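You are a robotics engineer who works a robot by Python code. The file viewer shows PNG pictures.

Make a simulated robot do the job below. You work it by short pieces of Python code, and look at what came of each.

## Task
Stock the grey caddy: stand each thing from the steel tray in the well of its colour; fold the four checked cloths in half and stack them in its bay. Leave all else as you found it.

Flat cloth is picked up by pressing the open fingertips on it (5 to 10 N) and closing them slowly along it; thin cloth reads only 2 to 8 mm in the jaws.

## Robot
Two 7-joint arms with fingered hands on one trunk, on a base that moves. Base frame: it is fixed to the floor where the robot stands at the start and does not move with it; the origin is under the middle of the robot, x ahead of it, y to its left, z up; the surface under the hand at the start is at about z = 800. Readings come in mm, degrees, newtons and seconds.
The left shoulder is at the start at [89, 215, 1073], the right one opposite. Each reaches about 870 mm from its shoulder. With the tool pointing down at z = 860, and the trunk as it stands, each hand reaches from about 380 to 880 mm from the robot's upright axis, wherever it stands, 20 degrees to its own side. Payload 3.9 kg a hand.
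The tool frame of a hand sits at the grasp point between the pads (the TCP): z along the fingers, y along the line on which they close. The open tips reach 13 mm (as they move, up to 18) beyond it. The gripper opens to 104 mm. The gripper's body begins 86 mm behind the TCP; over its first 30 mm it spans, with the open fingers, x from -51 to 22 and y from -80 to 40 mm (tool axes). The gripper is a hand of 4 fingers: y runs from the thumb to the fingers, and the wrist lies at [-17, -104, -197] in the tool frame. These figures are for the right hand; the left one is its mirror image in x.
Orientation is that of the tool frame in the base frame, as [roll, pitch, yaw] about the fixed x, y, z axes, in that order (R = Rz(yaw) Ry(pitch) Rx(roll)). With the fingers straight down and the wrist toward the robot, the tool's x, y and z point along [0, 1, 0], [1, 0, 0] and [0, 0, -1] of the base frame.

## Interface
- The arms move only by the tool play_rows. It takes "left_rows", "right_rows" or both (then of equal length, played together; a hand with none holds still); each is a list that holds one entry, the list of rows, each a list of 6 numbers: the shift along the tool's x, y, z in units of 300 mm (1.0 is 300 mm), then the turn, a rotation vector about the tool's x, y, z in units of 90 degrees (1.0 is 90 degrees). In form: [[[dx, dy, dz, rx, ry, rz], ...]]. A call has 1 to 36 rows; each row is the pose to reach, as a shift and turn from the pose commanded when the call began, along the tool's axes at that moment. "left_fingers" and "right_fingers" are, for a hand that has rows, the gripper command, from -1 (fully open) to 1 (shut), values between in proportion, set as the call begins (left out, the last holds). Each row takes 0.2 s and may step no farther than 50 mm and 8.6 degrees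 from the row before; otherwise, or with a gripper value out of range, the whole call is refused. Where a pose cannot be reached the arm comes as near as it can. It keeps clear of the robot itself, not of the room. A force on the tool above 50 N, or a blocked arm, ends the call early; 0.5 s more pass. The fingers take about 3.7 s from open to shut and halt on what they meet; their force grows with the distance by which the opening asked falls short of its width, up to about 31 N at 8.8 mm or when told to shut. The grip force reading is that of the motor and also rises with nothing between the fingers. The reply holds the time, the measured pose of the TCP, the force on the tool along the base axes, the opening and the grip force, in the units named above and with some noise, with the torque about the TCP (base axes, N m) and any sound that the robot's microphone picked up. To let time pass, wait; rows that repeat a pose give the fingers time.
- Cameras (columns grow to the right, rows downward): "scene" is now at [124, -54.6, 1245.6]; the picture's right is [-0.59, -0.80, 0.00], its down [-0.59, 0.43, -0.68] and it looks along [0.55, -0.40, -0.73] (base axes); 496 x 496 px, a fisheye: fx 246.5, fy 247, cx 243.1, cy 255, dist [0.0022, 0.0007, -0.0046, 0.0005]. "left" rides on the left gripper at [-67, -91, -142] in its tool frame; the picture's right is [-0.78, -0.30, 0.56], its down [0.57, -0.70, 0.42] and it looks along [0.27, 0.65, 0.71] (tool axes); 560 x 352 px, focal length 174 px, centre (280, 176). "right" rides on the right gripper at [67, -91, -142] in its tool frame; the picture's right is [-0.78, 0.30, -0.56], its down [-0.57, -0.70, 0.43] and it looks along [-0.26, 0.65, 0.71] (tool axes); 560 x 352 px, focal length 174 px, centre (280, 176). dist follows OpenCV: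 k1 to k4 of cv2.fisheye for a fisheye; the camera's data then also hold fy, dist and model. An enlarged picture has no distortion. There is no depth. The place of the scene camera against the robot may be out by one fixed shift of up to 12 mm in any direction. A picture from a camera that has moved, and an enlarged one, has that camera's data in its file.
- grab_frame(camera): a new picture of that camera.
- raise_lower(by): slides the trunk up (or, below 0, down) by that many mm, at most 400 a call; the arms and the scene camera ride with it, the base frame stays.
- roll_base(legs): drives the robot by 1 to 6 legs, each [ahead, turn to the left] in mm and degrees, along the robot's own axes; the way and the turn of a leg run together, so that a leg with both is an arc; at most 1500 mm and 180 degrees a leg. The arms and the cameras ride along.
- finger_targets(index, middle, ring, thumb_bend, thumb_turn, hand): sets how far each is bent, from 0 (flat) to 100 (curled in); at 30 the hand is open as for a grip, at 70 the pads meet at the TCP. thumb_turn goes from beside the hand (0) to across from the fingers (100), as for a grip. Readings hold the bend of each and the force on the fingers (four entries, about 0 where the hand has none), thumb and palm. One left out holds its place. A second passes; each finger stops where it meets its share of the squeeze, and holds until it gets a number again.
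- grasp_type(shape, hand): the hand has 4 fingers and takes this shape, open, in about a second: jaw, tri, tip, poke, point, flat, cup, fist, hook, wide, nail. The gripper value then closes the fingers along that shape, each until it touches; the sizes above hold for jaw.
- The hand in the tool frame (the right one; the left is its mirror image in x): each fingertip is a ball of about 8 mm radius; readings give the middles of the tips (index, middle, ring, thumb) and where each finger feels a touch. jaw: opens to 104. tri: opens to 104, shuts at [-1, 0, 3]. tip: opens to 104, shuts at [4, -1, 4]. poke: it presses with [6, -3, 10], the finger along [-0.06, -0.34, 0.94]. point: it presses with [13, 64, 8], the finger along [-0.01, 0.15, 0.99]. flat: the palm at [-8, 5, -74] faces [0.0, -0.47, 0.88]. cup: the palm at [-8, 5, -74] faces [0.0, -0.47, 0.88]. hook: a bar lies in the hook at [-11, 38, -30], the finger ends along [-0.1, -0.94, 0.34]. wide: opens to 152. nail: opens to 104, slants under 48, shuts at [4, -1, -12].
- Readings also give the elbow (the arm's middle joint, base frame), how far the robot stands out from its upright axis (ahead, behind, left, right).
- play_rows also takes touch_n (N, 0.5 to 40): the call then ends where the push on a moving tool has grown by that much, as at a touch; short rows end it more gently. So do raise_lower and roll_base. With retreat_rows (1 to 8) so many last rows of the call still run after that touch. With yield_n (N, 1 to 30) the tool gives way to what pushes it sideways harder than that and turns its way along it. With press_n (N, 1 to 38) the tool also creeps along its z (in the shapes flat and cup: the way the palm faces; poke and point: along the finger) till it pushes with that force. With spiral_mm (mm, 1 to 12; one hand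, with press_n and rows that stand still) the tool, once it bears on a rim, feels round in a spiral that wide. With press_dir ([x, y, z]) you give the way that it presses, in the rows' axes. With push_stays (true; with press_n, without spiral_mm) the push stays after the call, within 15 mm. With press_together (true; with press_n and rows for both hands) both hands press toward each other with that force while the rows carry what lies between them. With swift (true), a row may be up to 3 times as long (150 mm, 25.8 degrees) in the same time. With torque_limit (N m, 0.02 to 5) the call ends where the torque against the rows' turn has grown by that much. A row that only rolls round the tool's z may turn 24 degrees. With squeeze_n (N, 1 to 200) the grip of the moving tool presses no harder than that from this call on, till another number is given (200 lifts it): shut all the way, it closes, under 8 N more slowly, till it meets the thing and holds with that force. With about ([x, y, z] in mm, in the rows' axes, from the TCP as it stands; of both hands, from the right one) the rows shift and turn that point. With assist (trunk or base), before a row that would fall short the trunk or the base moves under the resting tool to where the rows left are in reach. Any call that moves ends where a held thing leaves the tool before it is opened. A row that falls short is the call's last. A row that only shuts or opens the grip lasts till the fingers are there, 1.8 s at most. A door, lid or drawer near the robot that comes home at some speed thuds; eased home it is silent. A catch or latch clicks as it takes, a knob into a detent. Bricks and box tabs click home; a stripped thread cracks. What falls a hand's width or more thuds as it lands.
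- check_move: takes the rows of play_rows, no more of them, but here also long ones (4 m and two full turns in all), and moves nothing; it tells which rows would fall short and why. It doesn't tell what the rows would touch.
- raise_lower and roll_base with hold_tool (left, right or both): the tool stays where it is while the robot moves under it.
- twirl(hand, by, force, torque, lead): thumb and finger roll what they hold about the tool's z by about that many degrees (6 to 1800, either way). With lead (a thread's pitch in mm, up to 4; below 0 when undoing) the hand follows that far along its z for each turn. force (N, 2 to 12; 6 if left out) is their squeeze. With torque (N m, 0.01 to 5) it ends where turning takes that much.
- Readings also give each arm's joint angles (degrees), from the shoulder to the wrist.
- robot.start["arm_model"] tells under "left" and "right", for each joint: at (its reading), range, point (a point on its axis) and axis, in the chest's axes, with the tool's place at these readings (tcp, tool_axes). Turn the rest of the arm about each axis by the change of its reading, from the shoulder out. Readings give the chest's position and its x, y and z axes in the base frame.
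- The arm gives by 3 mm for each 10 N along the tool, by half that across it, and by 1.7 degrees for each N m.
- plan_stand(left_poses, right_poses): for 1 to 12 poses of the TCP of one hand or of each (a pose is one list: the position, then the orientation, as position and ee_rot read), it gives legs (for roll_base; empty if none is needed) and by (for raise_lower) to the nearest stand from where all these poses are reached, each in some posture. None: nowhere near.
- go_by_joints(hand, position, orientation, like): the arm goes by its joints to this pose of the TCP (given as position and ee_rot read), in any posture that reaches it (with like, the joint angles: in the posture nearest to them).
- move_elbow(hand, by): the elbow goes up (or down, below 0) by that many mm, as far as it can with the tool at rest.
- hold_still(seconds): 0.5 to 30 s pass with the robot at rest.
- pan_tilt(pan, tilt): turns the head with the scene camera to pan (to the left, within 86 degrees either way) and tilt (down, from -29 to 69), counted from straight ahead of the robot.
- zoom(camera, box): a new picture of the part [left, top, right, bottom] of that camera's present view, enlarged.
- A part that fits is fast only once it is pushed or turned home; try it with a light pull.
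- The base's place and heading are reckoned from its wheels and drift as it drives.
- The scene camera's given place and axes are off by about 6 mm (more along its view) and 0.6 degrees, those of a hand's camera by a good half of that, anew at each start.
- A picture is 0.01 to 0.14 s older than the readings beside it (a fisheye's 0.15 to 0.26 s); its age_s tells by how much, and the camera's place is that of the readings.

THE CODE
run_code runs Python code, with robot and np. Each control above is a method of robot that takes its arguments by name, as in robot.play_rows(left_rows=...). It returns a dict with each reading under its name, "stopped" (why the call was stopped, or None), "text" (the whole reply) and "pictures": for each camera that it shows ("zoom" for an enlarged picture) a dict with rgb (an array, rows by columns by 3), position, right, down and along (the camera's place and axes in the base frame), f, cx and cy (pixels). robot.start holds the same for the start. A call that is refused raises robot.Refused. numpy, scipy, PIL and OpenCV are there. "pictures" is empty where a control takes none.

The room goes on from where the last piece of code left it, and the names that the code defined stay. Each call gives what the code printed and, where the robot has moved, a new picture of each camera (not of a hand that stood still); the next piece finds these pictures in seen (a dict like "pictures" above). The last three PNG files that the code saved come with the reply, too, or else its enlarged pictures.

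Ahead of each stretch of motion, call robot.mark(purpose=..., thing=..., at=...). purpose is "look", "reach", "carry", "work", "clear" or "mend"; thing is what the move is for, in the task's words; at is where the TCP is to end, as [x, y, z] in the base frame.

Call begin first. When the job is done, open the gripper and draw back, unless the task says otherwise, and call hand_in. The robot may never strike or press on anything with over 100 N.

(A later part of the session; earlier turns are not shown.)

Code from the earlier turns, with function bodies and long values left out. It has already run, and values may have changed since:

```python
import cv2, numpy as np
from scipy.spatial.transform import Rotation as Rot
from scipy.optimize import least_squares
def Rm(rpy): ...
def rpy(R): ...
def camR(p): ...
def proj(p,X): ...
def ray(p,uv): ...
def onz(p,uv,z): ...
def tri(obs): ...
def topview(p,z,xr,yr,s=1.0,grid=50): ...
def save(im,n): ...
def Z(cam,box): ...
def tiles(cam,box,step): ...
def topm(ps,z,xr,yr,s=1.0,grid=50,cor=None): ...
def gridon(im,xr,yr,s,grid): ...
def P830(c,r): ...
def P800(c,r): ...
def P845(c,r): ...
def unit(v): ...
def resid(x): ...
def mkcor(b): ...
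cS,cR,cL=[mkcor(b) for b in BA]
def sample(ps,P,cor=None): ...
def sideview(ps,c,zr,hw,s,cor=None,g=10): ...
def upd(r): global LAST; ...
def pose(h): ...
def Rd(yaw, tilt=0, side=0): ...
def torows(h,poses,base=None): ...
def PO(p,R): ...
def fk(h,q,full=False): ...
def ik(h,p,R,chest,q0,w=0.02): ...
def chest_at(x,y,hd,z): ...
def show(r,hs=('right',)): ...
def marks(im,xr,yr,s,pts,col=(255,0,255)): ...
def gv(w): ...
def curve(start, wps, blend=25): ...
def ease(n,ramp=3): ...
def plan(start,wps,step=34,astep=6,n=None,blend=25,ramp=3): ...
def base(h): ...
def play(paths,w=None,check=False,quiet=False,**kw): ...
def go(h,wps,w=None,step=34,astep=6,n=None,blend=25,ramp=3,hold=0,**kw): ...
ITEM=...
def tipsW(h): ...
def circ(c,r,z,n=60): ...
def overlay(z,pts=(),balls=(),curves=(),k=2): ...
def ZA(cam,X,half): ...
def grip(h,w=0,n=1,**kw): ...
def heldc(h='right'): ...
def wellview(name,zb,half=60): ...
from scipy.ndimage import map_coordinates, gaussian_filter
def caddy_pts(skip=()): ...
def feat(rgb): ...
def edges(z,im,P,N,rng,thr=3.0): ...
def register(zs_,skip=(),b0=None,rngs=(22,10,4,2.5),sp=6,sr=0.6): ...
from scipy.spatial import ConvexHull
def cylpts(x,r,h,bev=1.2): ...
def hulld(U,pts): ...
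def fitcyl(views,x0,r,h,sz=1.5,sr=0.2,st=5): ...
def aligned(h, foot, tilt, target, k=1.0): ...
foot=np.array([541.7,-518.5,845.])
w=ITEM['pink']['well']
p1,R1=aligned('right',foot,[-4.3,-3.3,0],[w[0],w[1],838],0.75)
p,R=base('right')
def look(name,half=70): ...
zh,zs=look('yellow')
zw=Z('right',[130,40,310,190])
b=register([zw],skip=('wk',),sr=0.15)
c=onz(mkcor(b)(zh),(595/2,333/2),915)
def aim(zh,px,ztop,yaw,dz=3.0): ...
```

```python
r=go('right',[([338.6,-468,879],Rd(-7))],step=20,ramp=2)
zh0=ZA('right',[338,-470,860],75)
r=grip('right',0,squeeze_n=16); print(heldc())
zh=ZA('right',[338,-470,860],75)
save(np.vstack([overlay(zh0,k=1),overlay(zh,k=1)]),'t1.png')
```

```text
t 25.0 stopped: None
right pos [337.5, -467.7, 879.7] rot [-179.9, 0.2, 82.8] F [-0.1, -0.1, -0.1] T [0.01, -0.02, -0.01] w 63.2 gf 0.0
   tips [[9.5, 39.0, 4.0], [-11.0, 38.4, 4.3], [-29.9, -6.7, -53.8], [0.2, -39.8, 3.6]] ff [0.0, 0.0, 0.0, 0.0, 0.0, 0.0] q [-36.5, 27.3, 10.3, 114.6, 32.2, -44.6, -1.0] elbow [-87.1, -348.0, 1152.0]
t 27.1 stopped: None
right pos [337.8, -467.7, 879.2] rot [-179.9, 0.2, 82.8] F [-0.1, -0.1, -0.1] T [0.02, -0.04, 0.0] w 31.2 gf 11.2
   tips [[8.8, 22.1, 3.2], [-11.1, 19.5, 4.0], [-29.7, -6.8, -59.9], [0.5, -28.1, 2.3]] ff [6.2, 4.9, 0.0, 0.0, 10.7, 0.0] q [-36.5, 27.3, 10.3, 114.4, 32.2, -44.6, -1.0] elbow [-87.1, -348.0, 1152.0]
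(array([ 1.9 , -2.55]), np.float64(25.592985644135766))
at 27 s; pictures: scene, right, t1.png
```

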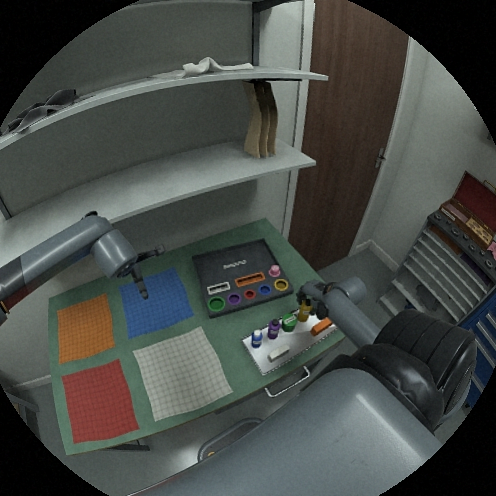

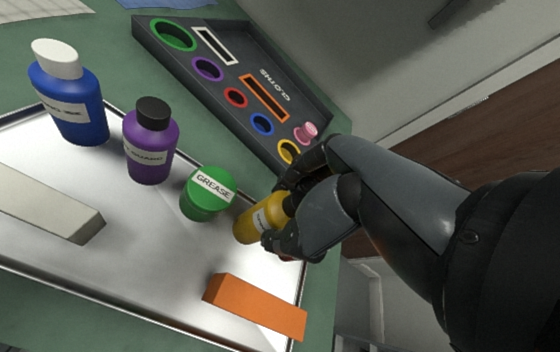

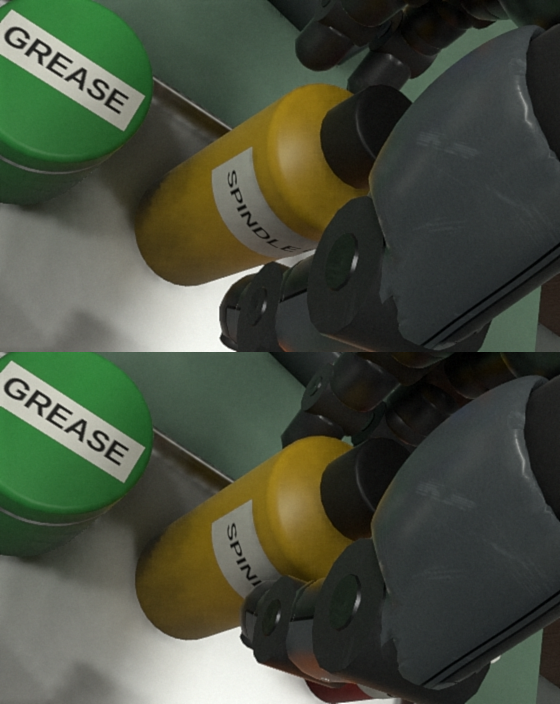

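```python
def sil_samples(z,x,r,h,n=70):
    U=proj(z,cylpts(x,r,h)); hu=ConvexHull(U); V=U[hu.vertices]; V=np.vstack([V,V[:1]])
    s=np.r_[0,np.cumsum(np.linalg.norm(np.diff(V,axis=0),axis=1))]; t=np.linspace(0,s[-1],n,endpoint=False)
    u=np.stack([np.interp(t,s,V[:,k]) for k in (0,1)],1); e=hu.equations; j=(u@e[:,:2].T+e[:,2]).argmax(1)
    return u,e[j,:2]
def cedges(z,u,n,rng,col=None,thr=2.0):
    im=gaussian_filter(z['rgb'].astype(float),(1,1,0)); s=np.arange(-rng,rng+.01,.25); U=u[:,None]+n[:,None]*s[None,:,None]
    v=np.stack([map_coordinates(im[...,c],[U[...,1]-.5,U[...,0]-.5],order=1,mode='nearest') for c in range(3)],-1)
    g=np.linalg.norm(np.gradient(v,.25,axis=1),axis=2); j=g.argmax(1); h,w=im.shape[:2]
    ok=(g.max(1)>thr)&(j>0)&(j<len(s)-1)&(u[:,0]>rng)&(u[:,0]<w-rng)&(u[:,1]>rng)&(u[:,1]<h-rng)
    E=U[np.arange(len(u)),j]
    if col is not None:
        I=E-3*n; c=np.stack([map_coordinates(im[...,k],[I[:,1]-.5,I[:,0]-.5],order=1,mode='nearest') for k in range(3)],-1)
        ch=c-c.mean(1,keepdims=True); cc=unit(np.array(col,float)-np.mean(col))
        ok&=(ch@cc>0.85*np.linalg.norm(ch,axis=1))&(ch@cc>0.2*c.mean(1))
    return E[ok]
COL=dict(yellow=(150,120,10),red=(130,20,20),blue=(20,45,130),purple=(80,35,110),green=(25,100,35),pink=(150,75,100))
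BODY=dict(yellow=(19.6,89),red=(13.8,60),blue=(16.9,66),purple=(18.3,77),green=(24.8,51))
def autocyl(name,views,x0,sz=0.7,st=2,rngs=(8,4,2.5),sxy=5):
    r,h=BODY[name]; x0=np.array(x0,float); x=np.r_[x0[:5],r]
    for rng in rngs:
        E=[]
        for z in views:
            u,n=sil_samples(z,x,x[5],h,120)
            ax=proj(z,x[:3]+Rot.from_rotvec(np.radians([x[3],x[4],0])).apply([0,0,h]))-proj(z,x[:3]); k=(n@unit(ax)<0.25)|(name=='green')
            sc=np.linalg.norm(x[:3]-z['position'])/z['f']; E.append(cedges(z,u[k],n[k],max(2,rng*0.33/sc),COL[name]))
        def f(x):
            P=cylpts(x,x[5],h); o=[]
            for z,pts in zip(views,E):
                if len(pts): sc=np.linalg.norm(x[:3]-z['position'])/z['f']; o+=list(np.sign(d:=hulld(proj(z,P),pts)*sc/0.25)*np.sqrt(np.log1p(d**2)))
            return np.r_[o,(x[:2]-x0[:2])/sxy,(x[2]-x0[2])/sz,(x[3:5]-x0[3:5])/st,(x[5]-r)/0.15]
        s=least_squares(f,x); x=s.x
    print('cyl',x,[len(e) for e in E],'med',np.median(np.abs(s.fun)).round(2))
    ims=[]
    for z,pts in zip(views,E):
        Q=Rot.from_rotvec(np.radians([x[3],x[4],0])).as_matrix()
        im=overlay(z,curves=[circ([0,0],x[5],0)@Q.T+x[:3],circ([0,0],x[5],h)@Q.T+x[:3]],k=2)
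        for p in pts: cv2.circle(im,(int(p[0]*2),int(p[1]*2)),2,(0,255,255),-1)
        ims.append(im)
    return x,ims
def to_cam(z,x):
    C=camR(z); return C@(x[:3]-z['position']),C@Rot.from_rotvec(np.radians([x[3],x[4],0])).apply([0,0,1.])
def from_cam(z,g):
    C=camR(z); p=C.T@g[0]+z['position']; a=C.T@g[1]; return np.r_[p,np.degrees(-a[1]),np.degrees(a[0])]
DONE=['wk']
def graspfit(name):
    it=ITEM[name]; zw=Z('right',[130,0,340,190]); b=register([zw],skip=DONE,sr=0.15)
    zh=mkcor(b)(ZA('right',np.r_[it['c'],it['top']*.4+802*.6],75))
    x,ims=autocyl(name,[zh],np.r_[it['c'],802.5,0,0],sz=0.5,st=1.5); save(ims[0],'t1.png')
    return to_cam(zh,x)
G=graspfit('yellow')
robot.mark(purpose='carry',thing='yellow bottle',at=[483,-487,890])
r=go('right',[([338.6,-468,930],Rd(-7),25),([483.5,-487.3,930],Rd(-7),14),([483.5,-487.3,914],Rd(-7))],step=30)
def hoverfit(name,G):
    it=ITEM[name]; w=it['well']
    zw=Z('right',[0,40,300,300]); zw2=Z('right',[110,110,300,300]); b=register([zw,zw2],skip=DONE,sr=0.2)
    zh=mkcor(b)(ZA('right',[w[0],w[1],858],70)); zs=cS(ZA('scene',[w[0],w[1],850],42)); zs=mkcor(register([zs],skip=DONE,rngs=(4,2),sp=1,sr=0.1))(zs)
    x0=from_cam(zh,G); print('carried',x0)
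    x,ims=autocyl(name,[zh,zs],x0,sz=1.0,st=2); save(ims[0],'t2.png'); u=(proj(zs,[w[0],w[1],860])*2).astype(int)
    save(cv2.resize(ims[1][max(0,u[1]-220):u[1]+220,max(0,u[0]-220):u[0]+220],None,fx=2,fy=2,interpolation=cv2.INTER_CUBIC),'t3.png')
    print('well',w,'shift',w-x[:2]); return x
x=hoverfit('yellow',G)
```

```text
reg [ 1.99 -3.94  1.92 -0.12  0.15  0.3 ] n 300 med 0.23
cyl [ 335.9  -472.27  803.09   -0.15    0.55   20.13] [61] med 0.29
t 29.6 stopped: None
right pos [483.0, -487.3, 914.4] rot [-179.8, -0.3, 83.0] F [-0.3, 0.2, -1.2] T [-0.04, -0.04, -0.01] w 30.0 gf 16.3
   tips [[8.8, 22.1, 3.2], [-11.1, 19.5, 4.0], [-30.2, -5.5, -64.0], [-0.2, -27.3, 2.7]] ff [8.3, 7.2, 0.1, 0.0, 14.9, 0.0] q [-11.2, 35.4, 6.4, 98.8, 33.7, -53.4, 4.6] elbow [41.9, -393.1, 1132.0]
reg [ 2.35 -4.4   2.79 -0.21  0.03  0.09] n 527 med 0.25
reg [-0.37  0.44  1.64 -0.01  0.02  0.02] n 174 med 0.22
carried [ 481.82 -491.94  839.42    0.2     0.46]
cyl [ 480.86 -491.86  840.64   -0.33    0.52   20.14] [60, 69] med 0.53
well [ 482.31 -493.54] shift [ 1.45 -1.68]
at 30 s; pictures: scene, right, t1.png, t2.png, t3.png
```

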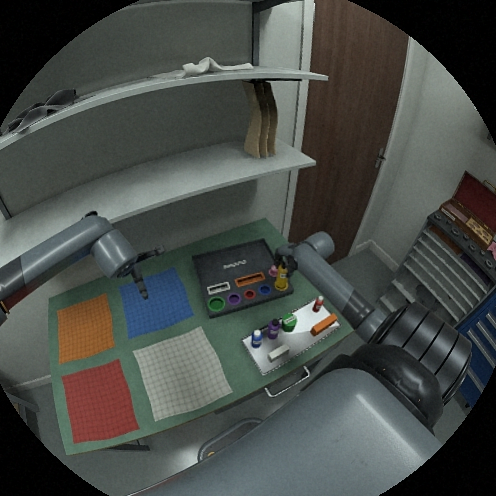

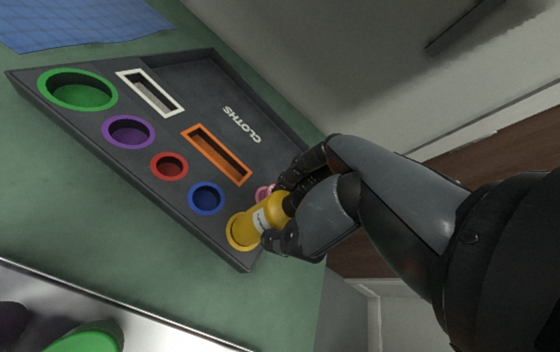

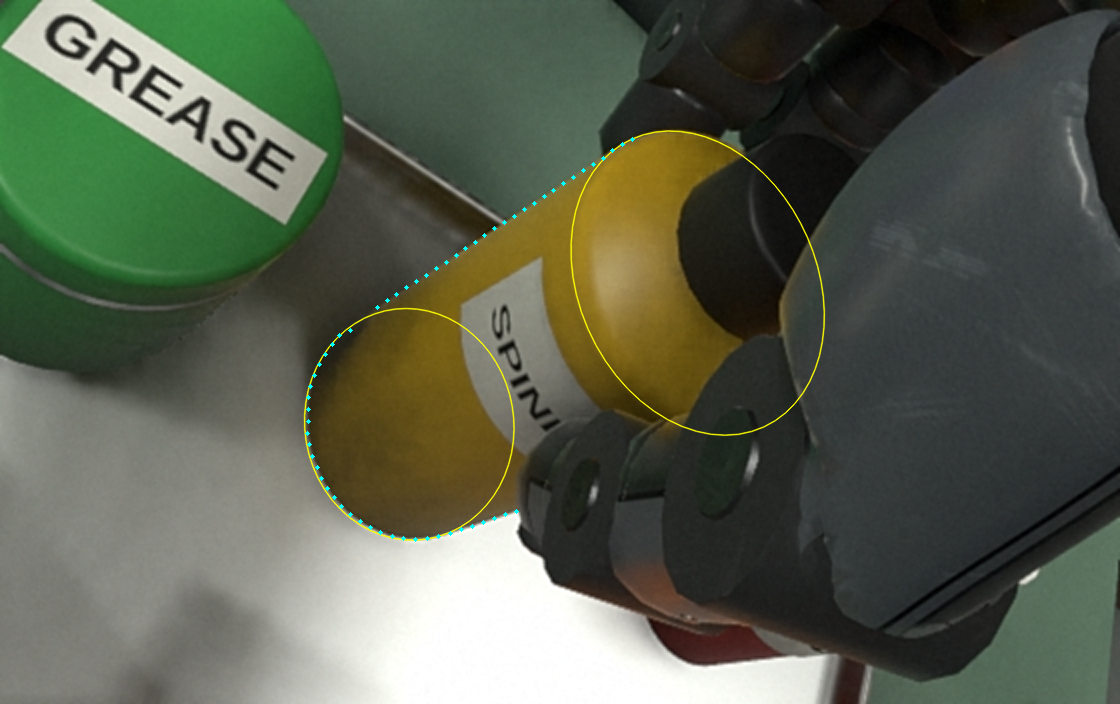

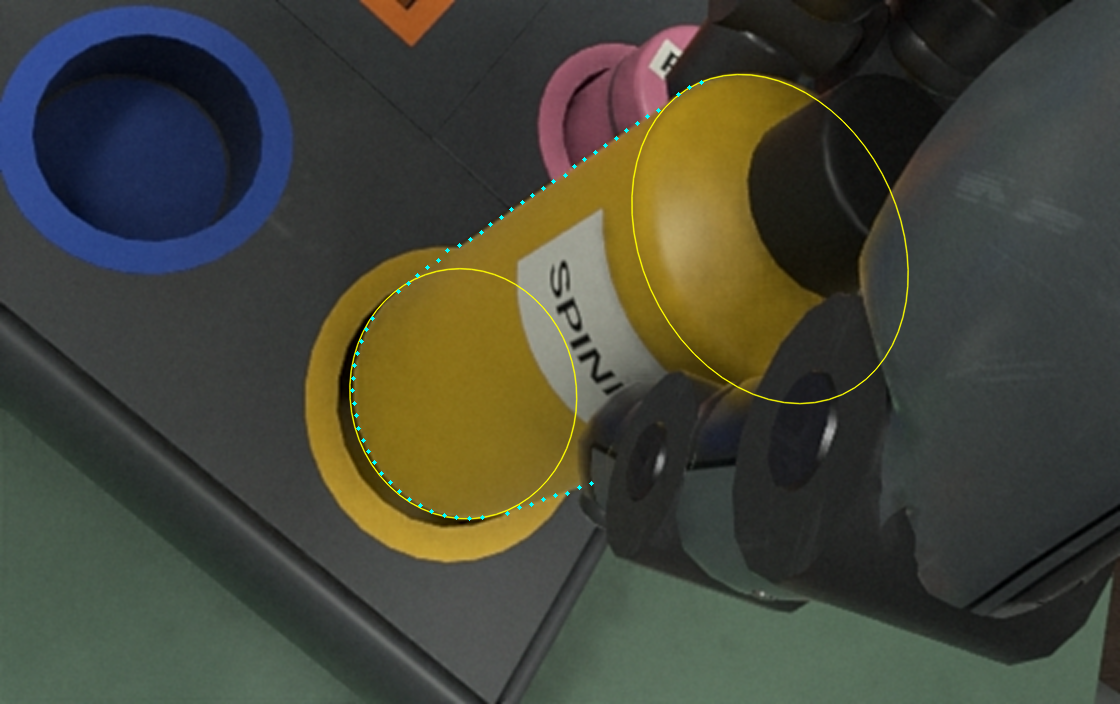

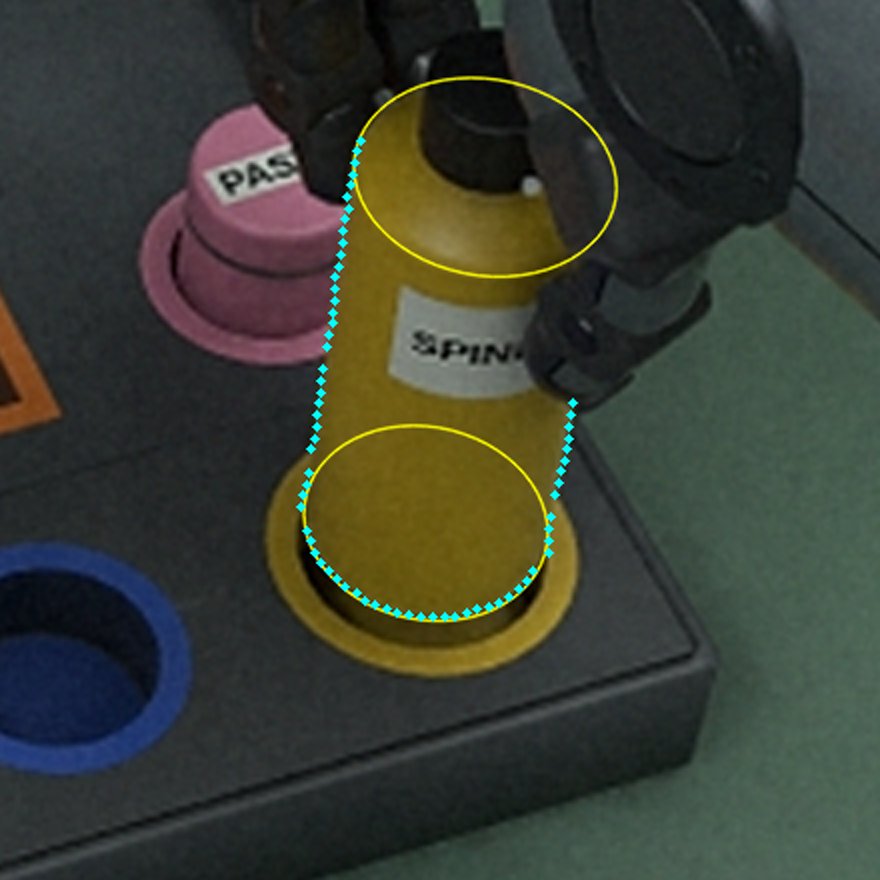

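```python
def insert(name,x,k=0.7,touch=5,extra=4):
    w=ITEM[name]['well']; z1=max(833.5,x[2]-4)
    p1,R1=aligned('right',x[:3],[x[3],x[4],x[5] if name in('white','orange') else 0],[w[0],w[1],z1],k)
    dz=z1-813+extra
    r=go('right',[(p1,R1),(p1-[0,0,dz],R1)],step=5,astep=2,blend=1.5,ramp=1.5,touch_n=touch)
    print('foot now about',z1-(p1[2]-r['right_position'][2])); return r
r=insert('yellow',np.array([481.2,-491.9,840.2,0,0.5]))
zh,zs=wellview('yellow',0); save(overlay(zh),'t1.png')
```

```text
t 31.5 stopped: None
right pos [483.6, -489.4, 885.6] rot [179.6, 0.0, 83.0] F [0.0, -0.6, 2.8] T [0.04, -0.01, 0.02] w 30.0 gf 16.0
   tips [[8.8, 22.1, 3.2], [-11.1, 19.5, 4.0], [-30.2, -5.5, -64.0], [-0.2, -27.3, 2.7]] ff [8.5, 7.4, 0.0, 0.0, 15.3, 0.0] q [-10.2, 33.9, 4.8, 93.8, 32.8, -48.8, 2.9] elbow [46.0, -387.1, 1127.1]
foot now about 811.7873271295115
at 31 s; pictures: scene, right, t1.png
```

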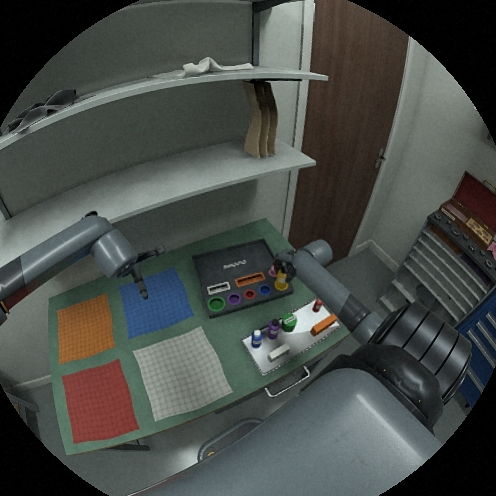

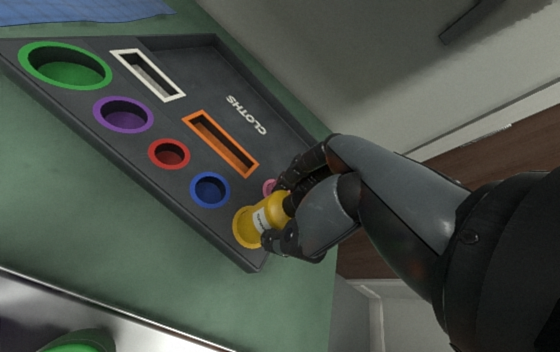

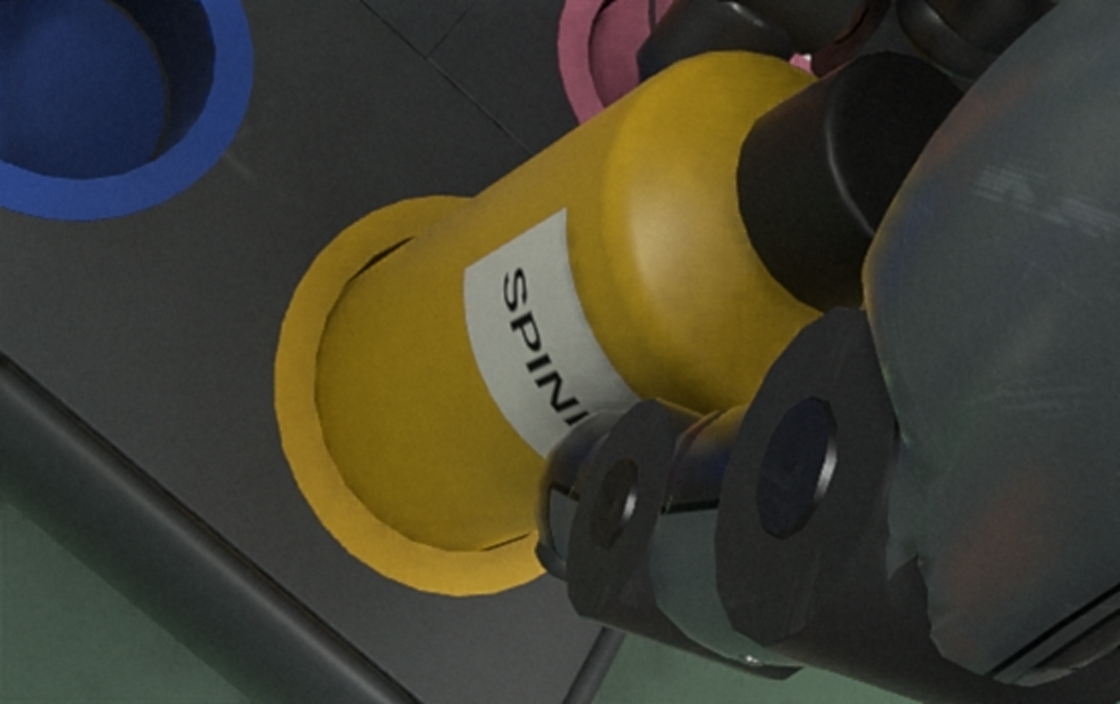

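```python
DONE=['wk','wy']
robot.mark(purpose='clear',thing='yellow bottle',at=[483,-489,950])
r=grip('right',60,quiet=True)
p,R=base('right')
robot.mark(purpose='reach',thing='orange block',at=[262,-491,838])
r=go('right',[(p+[0,0,36],R)],ramp=1,step=30,check=True) if False else None
ps=plan(base('right'),[(p+[0,0,70],R,18),([275,-490,940],Rd(-6.6),35),([262.5,-491,905],Rd(-6.6),15),([262.5,-491,868],Rd(-6.6))])
# fingers narrow only once they are clear of the bottle: two calls along one path
k=next(i for i,q in enumerate(ps) if q[0][2]>945)
r=play({'right':ps[:k+1]},quiet=True); r=play({'right':ps[k+1:]},w=42)
def boxc(x,L,W,H):
    Q=Rot.from_rotvec(np.radians([x[3],x[4],0])).as_matrix()@Rm([0,0,x[5]])
    C=np.array([(a*W/2,b*L/2,c*H) for c in (0,1) for a,b in ((1,1),(1,-1),(-1,-1),(-1,1))]); return C@Q.T+x[:3]
def boxcurves(x,dims):
    C=boxc(x,*dims); return [C[[0,1,2,3,0]],C[[4,5,6,7,4]]]+[C[[i,i+4]] for i in range(4)]
DIM=dict(orange=(99.5,24.6,43),white=(69,21.8,42.5))
zh,zs=look('orange',85); xb=np.r_[ITEM['orange']['c'],802.5,0,0,-6.6]
zw=Z('right',[130,0,340,190]); b=register([zw],skip=DONE,sr=0.15)
save(overlay(mkcor(b)(zh),[],[],boxcurves(xb,DIM['orange'])),'t1.png'); save(overlay(zs,[],tipsW('right'),boxcurves(xb,DIM['orange'])),'t2.png')
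```

```text
t 36.4 stopped: None
right pos [262.7, -491.3, 868.3] rot [-180.0, -0.2, 83.2] F [-0.1, -0.4, -0.2] T [0.05, -0.03, 0.04] w 42.0 gf 0.0
   tips [[8.9, 27.8, 4.2], [-11.1, 27.4, 2.7], [-30.0, -7.0, -53.5], [0.2, -29.6, 2.6]] ff [0.0, 0.0, 0.0, 0.0, 0.1, 0.0] q [-47.0, 26.5, 15.4, 115.7, 44.2, -38.9, -13.0] elbow [-133.1, -336.9, 1183.0]
reg [ 1.83 -4.33  3.1   0.    0.31  0.41] n 255 med 0.24
at 36 s; pictures: scene, right, t1.png, t2.png
```

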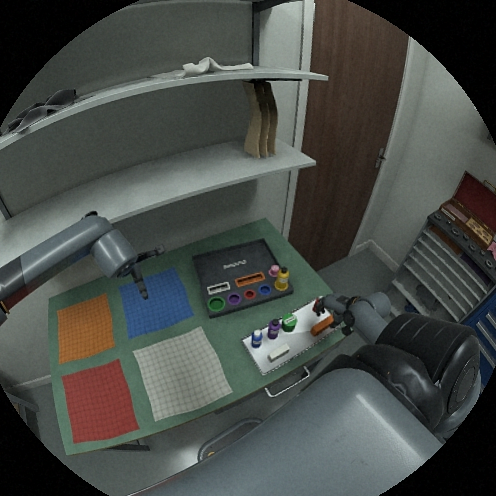

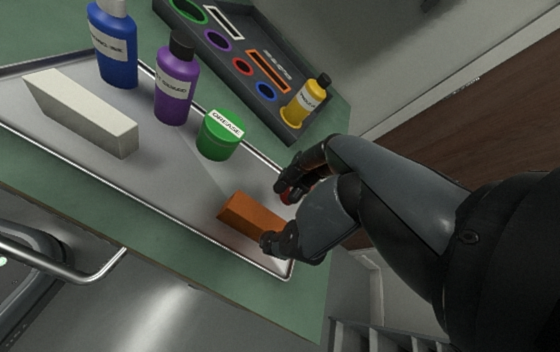

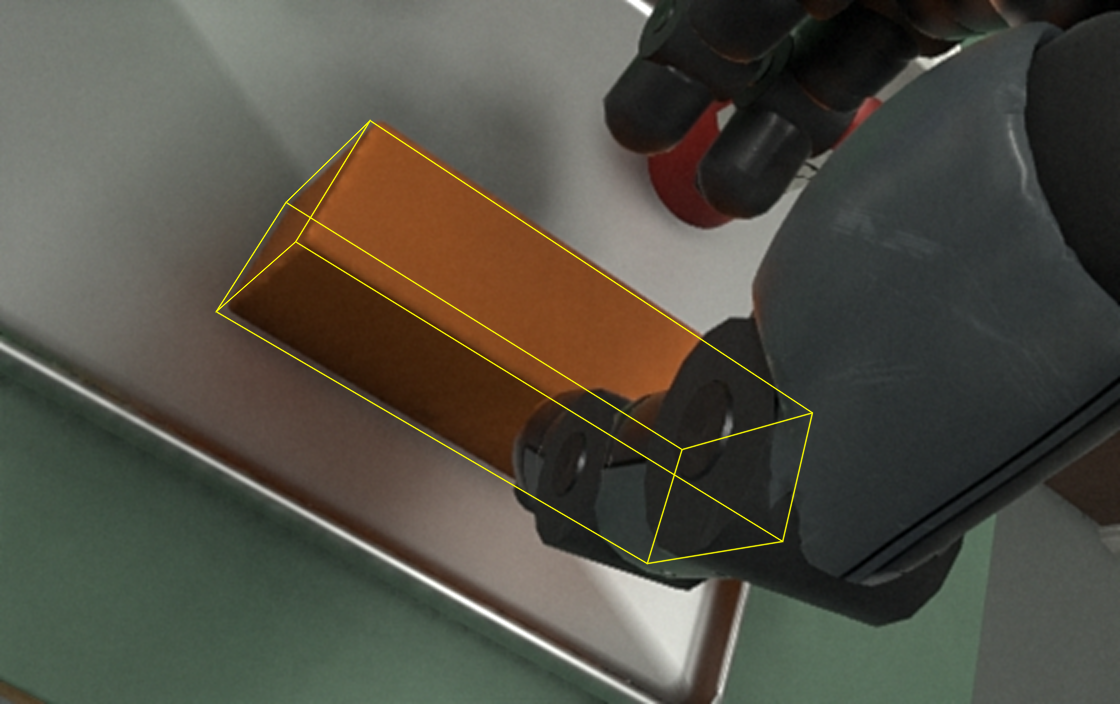

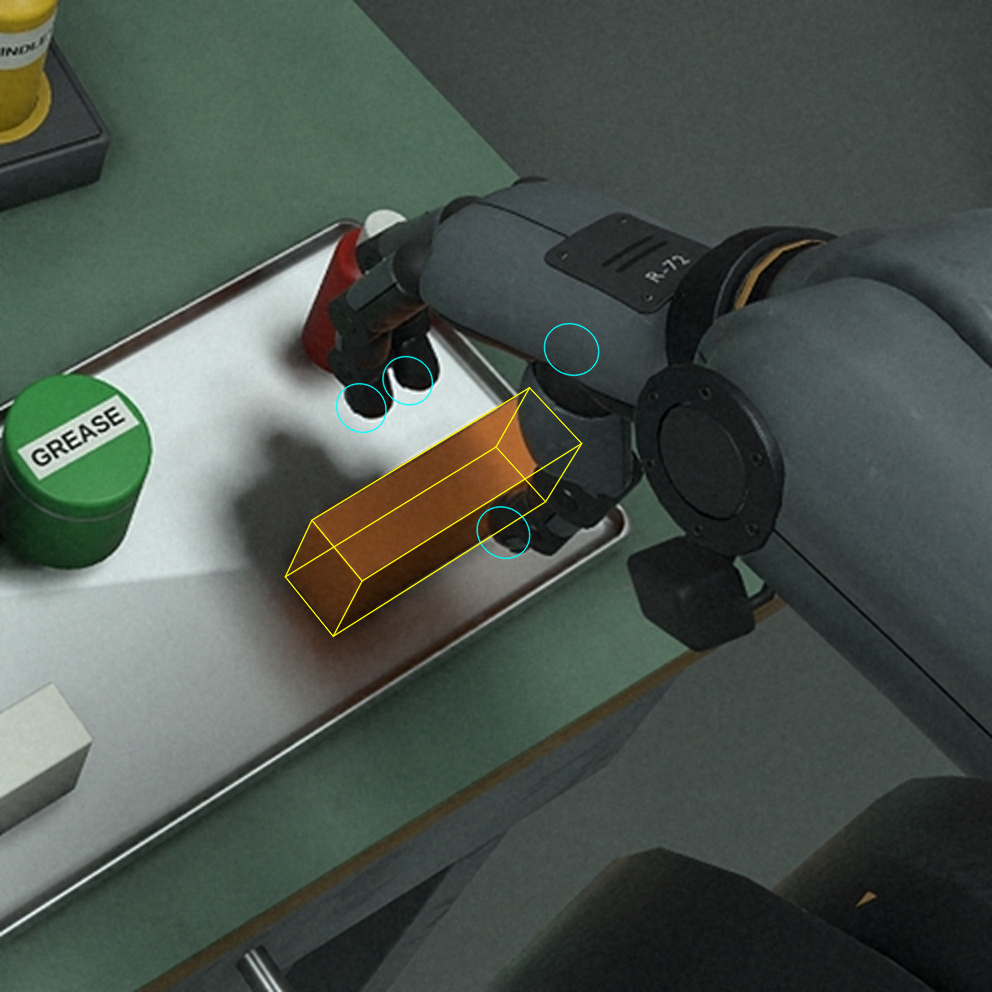

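```python
r=go('right',[([262.2,-492,836],Rd(-6.6))],step=16,ramp=1.5,quiet=True)
r=grip('right',0,squeeze_n=20)
def box_samples(z,x,dims,step=3):
    C=boxc(x,*dims); U=proj(z,C); hu=ConvexHull(U); V=list(hu.vertices); out=[];nn=[];ids=[]
    m=U.mean(0)
    for i,j in zip(V,V[1:]+V[:1]):
        L=np.linalg.norm(C[i]-C[j]); t=unit(U[j]-U[i]); n=np.array([t[1],-t[0]]); n*=np.sign(n@(U[i]-m))
        for s in np.arange(2.5,L-2,step)/L: out.append(proj(z,C[i]+(C[j]-C[i])*s)); nn.append(n); ids.append((i,j))
    return np.array(out),np.array(nn)
COL['orange']=(150,70,20)
def wedges(z,u,n,rng):
    im=gaussian_filter(z['rgb'].astype(float).mean(2),1); s=np.arange(-rng,rng+.01,.25); U=u[:,None]+n[:,None]*s[None,:,None]
    v=map_coordinates(im,[U[...,1]-.5,U[...,0]-.5],order=1,mode='nearest'); g=np.abs(np.gradient(v,.25,axis=1)); j=g.argmax(1)
    E=U[np.arange(len(u)),j]; I=E-3*n; vi=map_coordinates(im,[I[:,1]-.5,I[:,0]-.5],order=1,mode='nearest')
    return E[(g.max(1)>2)&(j>0)&(j<len(s)-1)&(vi>62)]
def autobox(name,views,x0,sz=0.7,st=2,rngs=(8,4,2.5),sxy=5,sy=2):
    dims=DIM[name]; x0=np.array(x0,float); x=x0.copy()
    for rng in rngs:
        E=[]
        for z in views:
            u,n=box_samples(z,x,dims,2); sc=np.linalg.norm(x[:3]-z['position'])/z['f']; rr=max(2,rng*.33/sc)
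            E.append(cedges(z,u,n,rr,COL[name]) if name=='orange' else wedges(z,u,n,rr))
        def f(x):
            P=boxc(x,*dims); o=[]
            for z,pts in zip(views,E):
                if len(pts): sc=np.linalg.norm(x[:3]-z['position'])/z['f']; d=hulld(proj(z,P),pts)*sc/0.3; o+=list(np.sign(d)*np.sqrt(np.log1p(d**2)))
            return np.r_[o,(x[:2]-x0[:2])/sxy,(x[2]-x0[2])/sz,(x[3:5]-x0[3:5])/st,(x[5]-x0[5])/sy]
        s=least_squares(f,x); x=s.x
    print('box',x,[len(e) for e in E],'med',np.median(np.abs(s.fun)).round(2)); ims=[]
    for z,pts in zip(views,E):
        im=overlay(z,curves=boxcurves(x,dims))
        for p in pts: cv2.circle(im,(int(p[0]*2),int(p[1]*2)),2,(0,255,255),-1)
        ims.append(im)
    return x,ims
def boxR(x): return Rot.from_rotvec(np.radians([x[3],x[4],0])).as_matrix()@Rm([0,0,x[5]])
def box_to_cam(z,x): C=camR(z); return C@(x[:3]-z['position']),C@boxR(x)
def box_from_cam(z,g):
    C=camR(z); p=C.T@g[0]+z['position']; Q=C.T@g[1]; a=Q[:,2]; return np.r_[p,np.degrees(-a[1]),np.degrees(a[0]),np.degrees(np.arctan2(Q[1,0],Q[0,0]))]
zw=Z('right',[130,0,340,190]); b=register([zw],skip=DONE,sr=0.12)
zh=mkcor(b)(ZA('right',[260,-480,825],90)); zs=cS(ZA('scene',[260,-490,830],42))
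x,ims=autobox('orange',[zh,zs],xb,sz=0.5,st=1); save(ims[0],'t1.png'); save(ims[1],'t2.png'); G=box_to_cam(zh,x)
```

```text
t 39.4 stopped: None
right pos [262.5, -491.8, 836.8] rot [179.9, -0.2, 83.2] F [0.6, 0.4, 0.5] T [0.03, -0.09, 0.0] w 18.4 gf 20.1
   tips [[8.4, 15.7, 4.1], [-10.9, 15.7, 3.2], [-30.0, -6.5, -60.3], [-0.7, -19.1, 2.9]] ff [10.8, 7.6, 0.0, 0.0, 17.6, 0.1] q [-44.4, 26.0, 13.1, 110.0, 44.3, -35.5, -15.2] elbow [-123.1, -336.1, 1173.1]
reg [ 1.84 -4.25  2.42  0.01  0.23  0.36] n 217 med 0.24
box [ 260.07 -500.21  804.48   -0.25   -1.53   -6.91] [86, 91] med 0.24
at 39 s; pictures: scene, right, t1.png, t2.png
```

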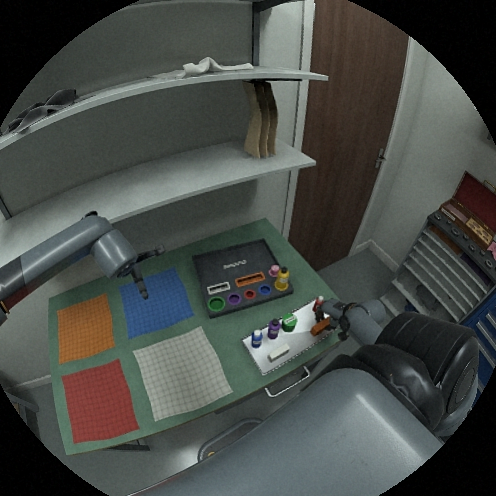

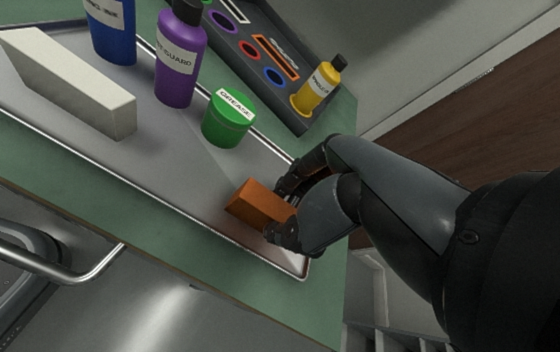

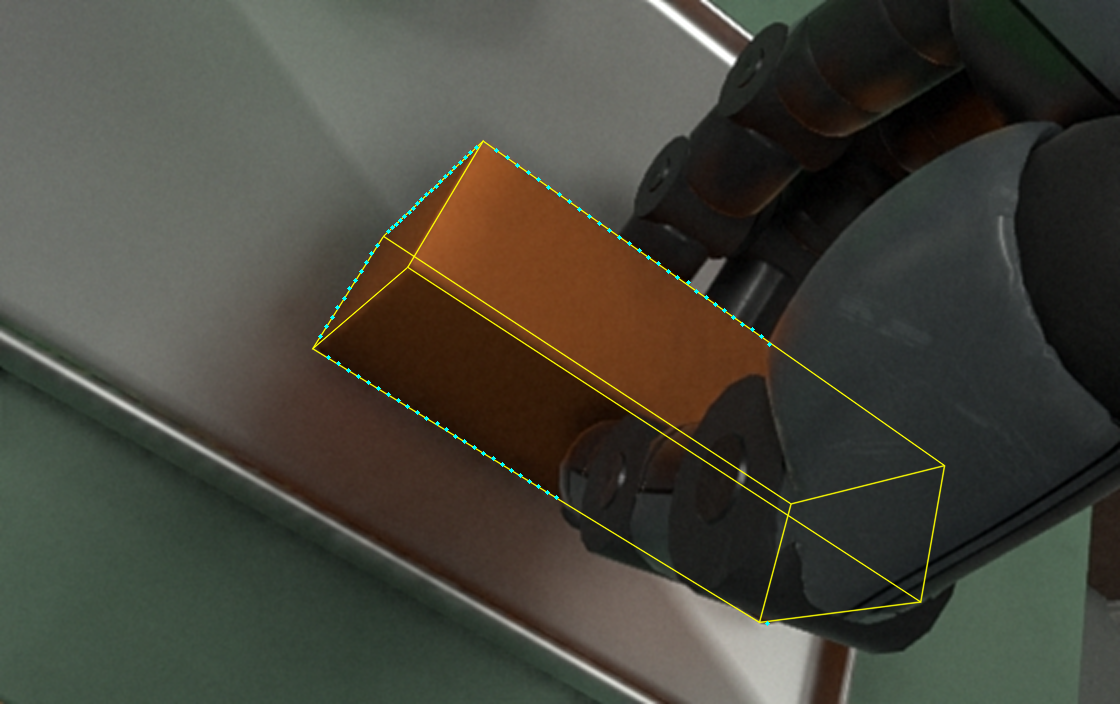

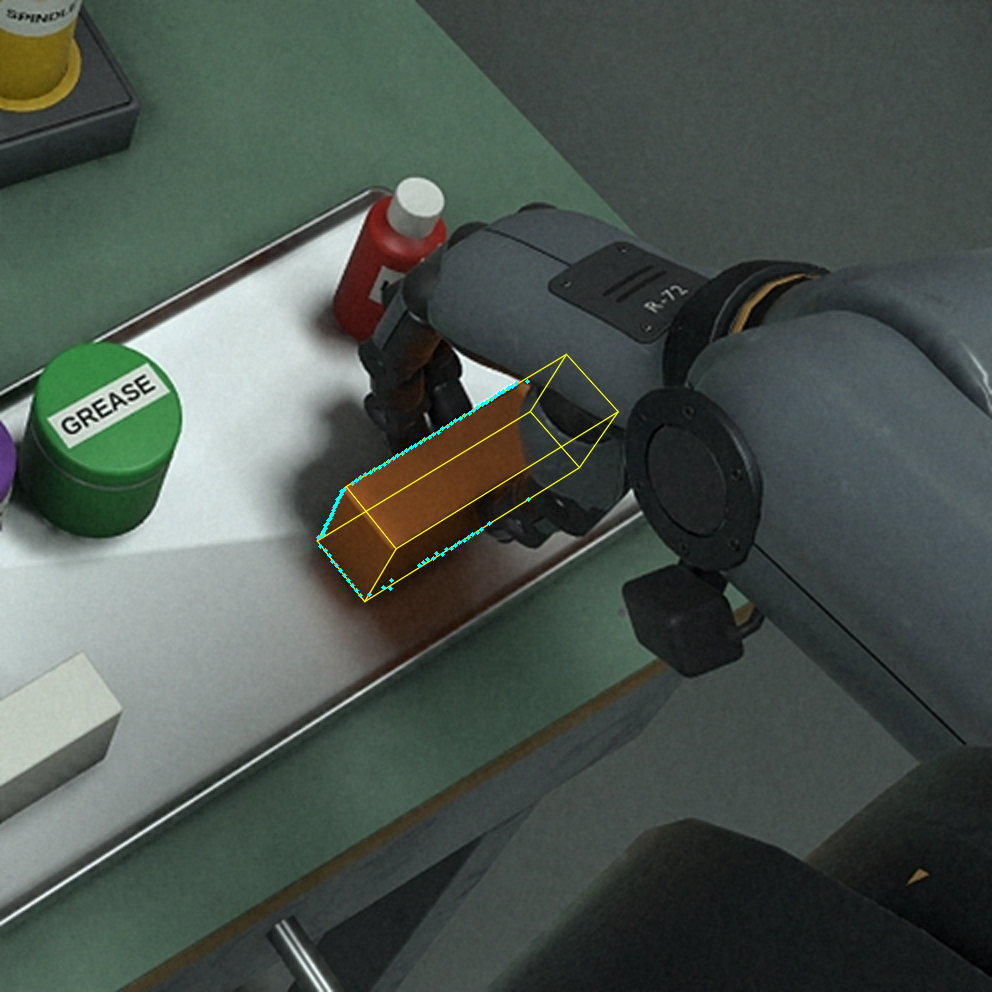

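```python
robot.mark(purpose='carry',thing='orange block',at=[577,-407,846])
r=go('right',[([262.2,-490,903],Rd(-6.6),30),([290,-440,903],Rd(-8),25),([385,-428,903],Rd(-11)),([445,-396,900],Rd(-13)),([577,-406.8,892],Rd(-16.7),15),([577,-406.8,871],Rd(-16.7))])
def hoverbox(name,G):
    w=ITEM[name]['well']; sk=DONE+['wo' if name=='orange' else 'ww']
    zw=Z('right',[0,40,300,300]); zw2=Z('right',[0,150,300,352]); b=register([zw,zw2],skip=DONE,sr=0.2)
    zh=mkcor(b)(ZA('right',[w[0]+4,w[1]+15,845],90)); zs=cS(ZA('scene',[w[0],w[1],850],42)); zs=mkcor(register([zs],skip=DONE,rngs=(4,2),sp=1,sr=0.1))(zs)
    x0=box_from_cam(zh,G); print('carried',x0)
    x,ims=autobox(name,[zh,zs],x0,sz=1.0,st=2); save(ims[0],'t2.png'); u=(proj(zs,[w[0],w[1],850])*2).astype(int)
    save(cv2.resize(ims[1][max(0,u[1]-220):u[1]+220,max(0,u[0]-220):u[0]+220],None,fx=2,fy=2,interpolation=cv2.INTER_CUBIC),'t3.png')
    print('well',w,'shift',w-x[:2]); return x
x=hoverbox('orange',G)
```

```text
t 43.1 stopped: None
right pos [577.5, -406.6, 870.8] rot [-179.6, -0.1, 73.2] F [-0.3, -0.3, -2.1] T [0.04, -0.03, 0.01] w 18.0 gf 19.4
   tips [[8.2, 15.3, 4.3], [-10.9, 15.7, 3.2], [-29.7, -4.2, -64.3], [-0.7, -19.1, 2.9]] ff [10.3, 7.4, 0.0, 0.0, 17.6, 0.0] q [7.0, 16.8, 2.6, 80.7, 6.4, -53.1, 17.2] elbow [137.1, -306.1, 1094.8]
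reg [ 1.74 -5.2   1.18 -0.28 -0.11 -0.07] n 423 med 0.24
reg [-0.22  0.28  0.55 -0.01  0.    0.  ] n 193 med 0.24
carried [ 574.13 -416.58  837.9    -0.79   -1.35  -17.28]
box [ 571.93 -415.4   843.58   -2.66   -4.05  -17.23] [85, 49] med 0.38
well [ 573.38 -414.81] shift [1.45 0.59]
at 43 s; pictures: scene, right, t2.png, t3.png
```

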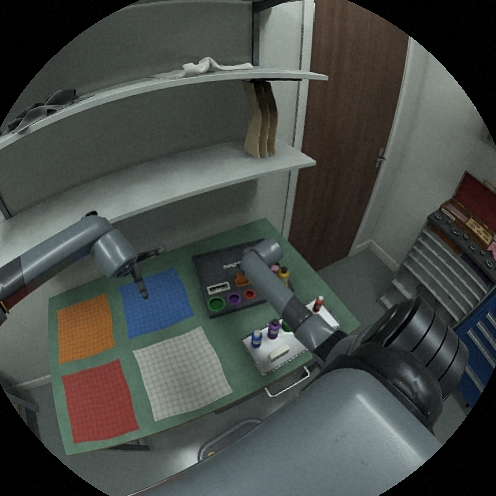

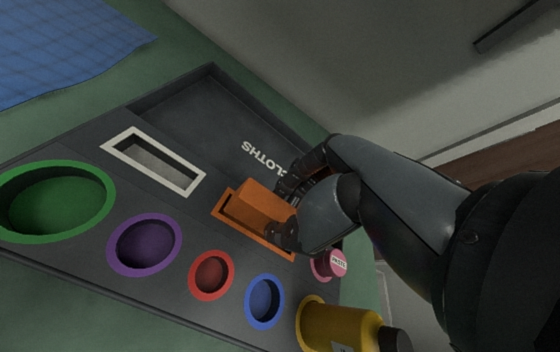

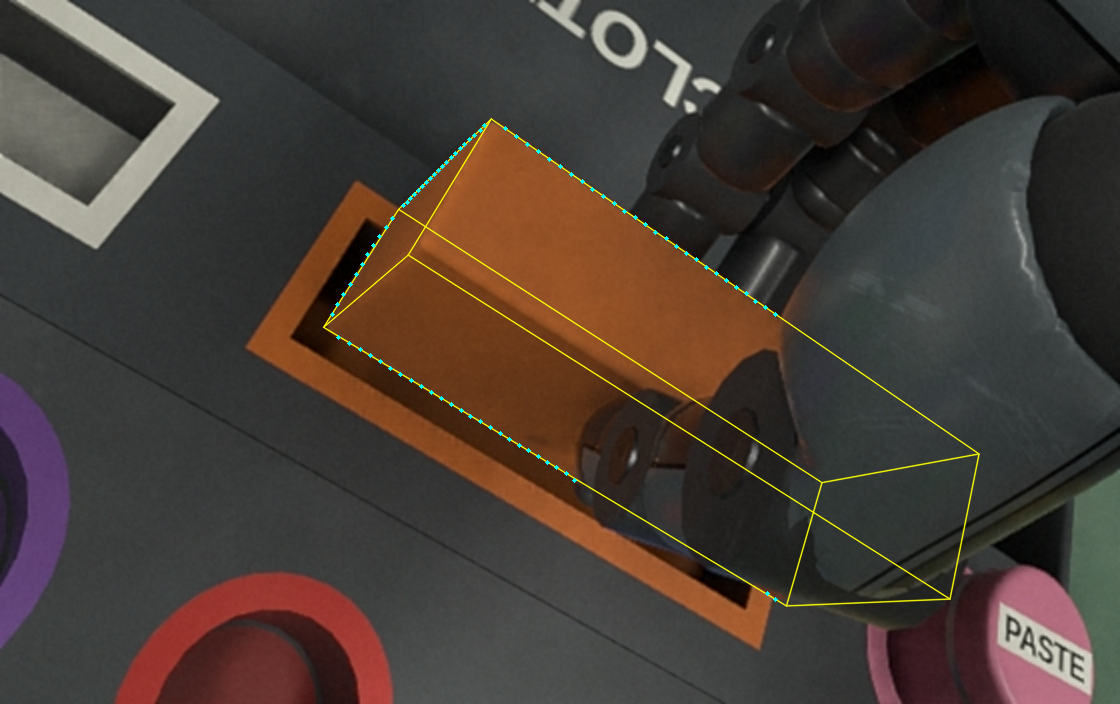

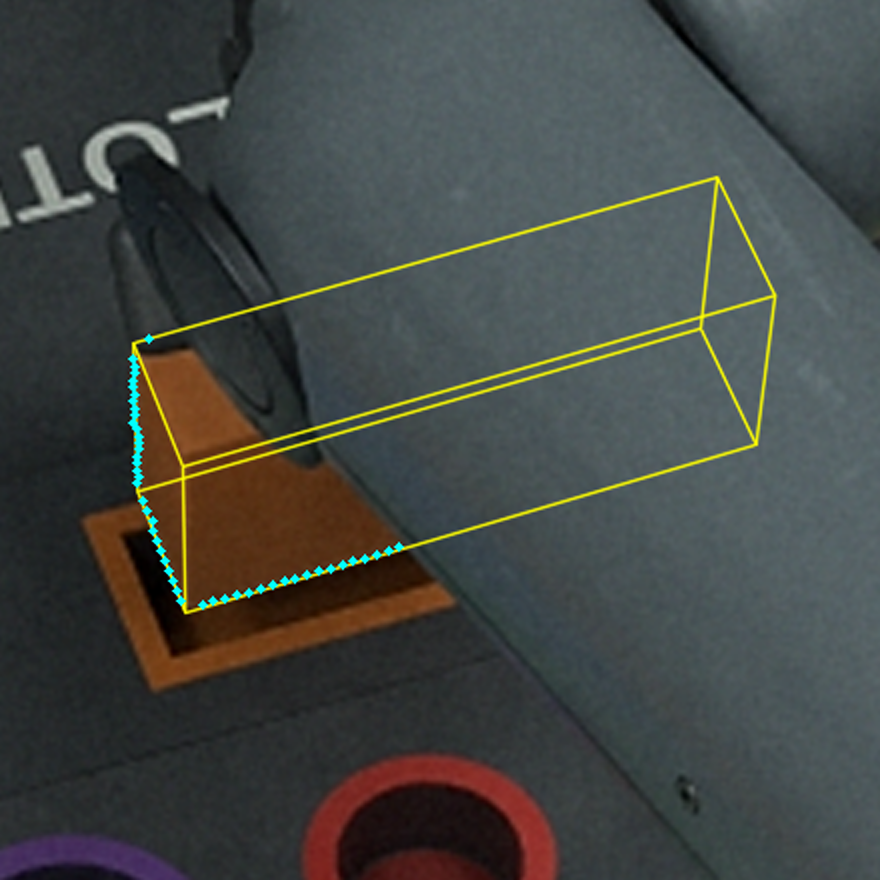

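```python
r=insert('orange',np.array([573.0,-416.0,841,-1.4,-2.2,-0.45]),k=0.8)
zh,zs=wellview('orange',0,90); save(overlay(zh),'t1.png')
```

```text
t 45.3 stopped: stopped in row 8 (right hand): the force on the tool changed by as much as was asked; the commanded pose now lies on the row's line, as far along as the tool got
right pos [578.9, -405.6, 844.5] rot [-177.9, -0.8, 73.8] F [0.1, -0.2, -1.5] T [0.02, -0.04, 0.02] w 18.0 gf 19.9
   tips [[8.2, 15.3, 4.3], [-10.9, 15.7, 3.2], [-29.7, -4.2, -64.3], [-0.7, -19.1, 2.9]] ff [11.8, 7.5, 0.0, 0.0, 19.1, 0.0] q [9.0, 16.9, 2.1, 74.5, 8.2, -50.3, 16.1] elbow [147.9, -305.1, 1097.1]
foot now about 814.4617952368142
at 45 s; pictures: scene, right, t1.png
```

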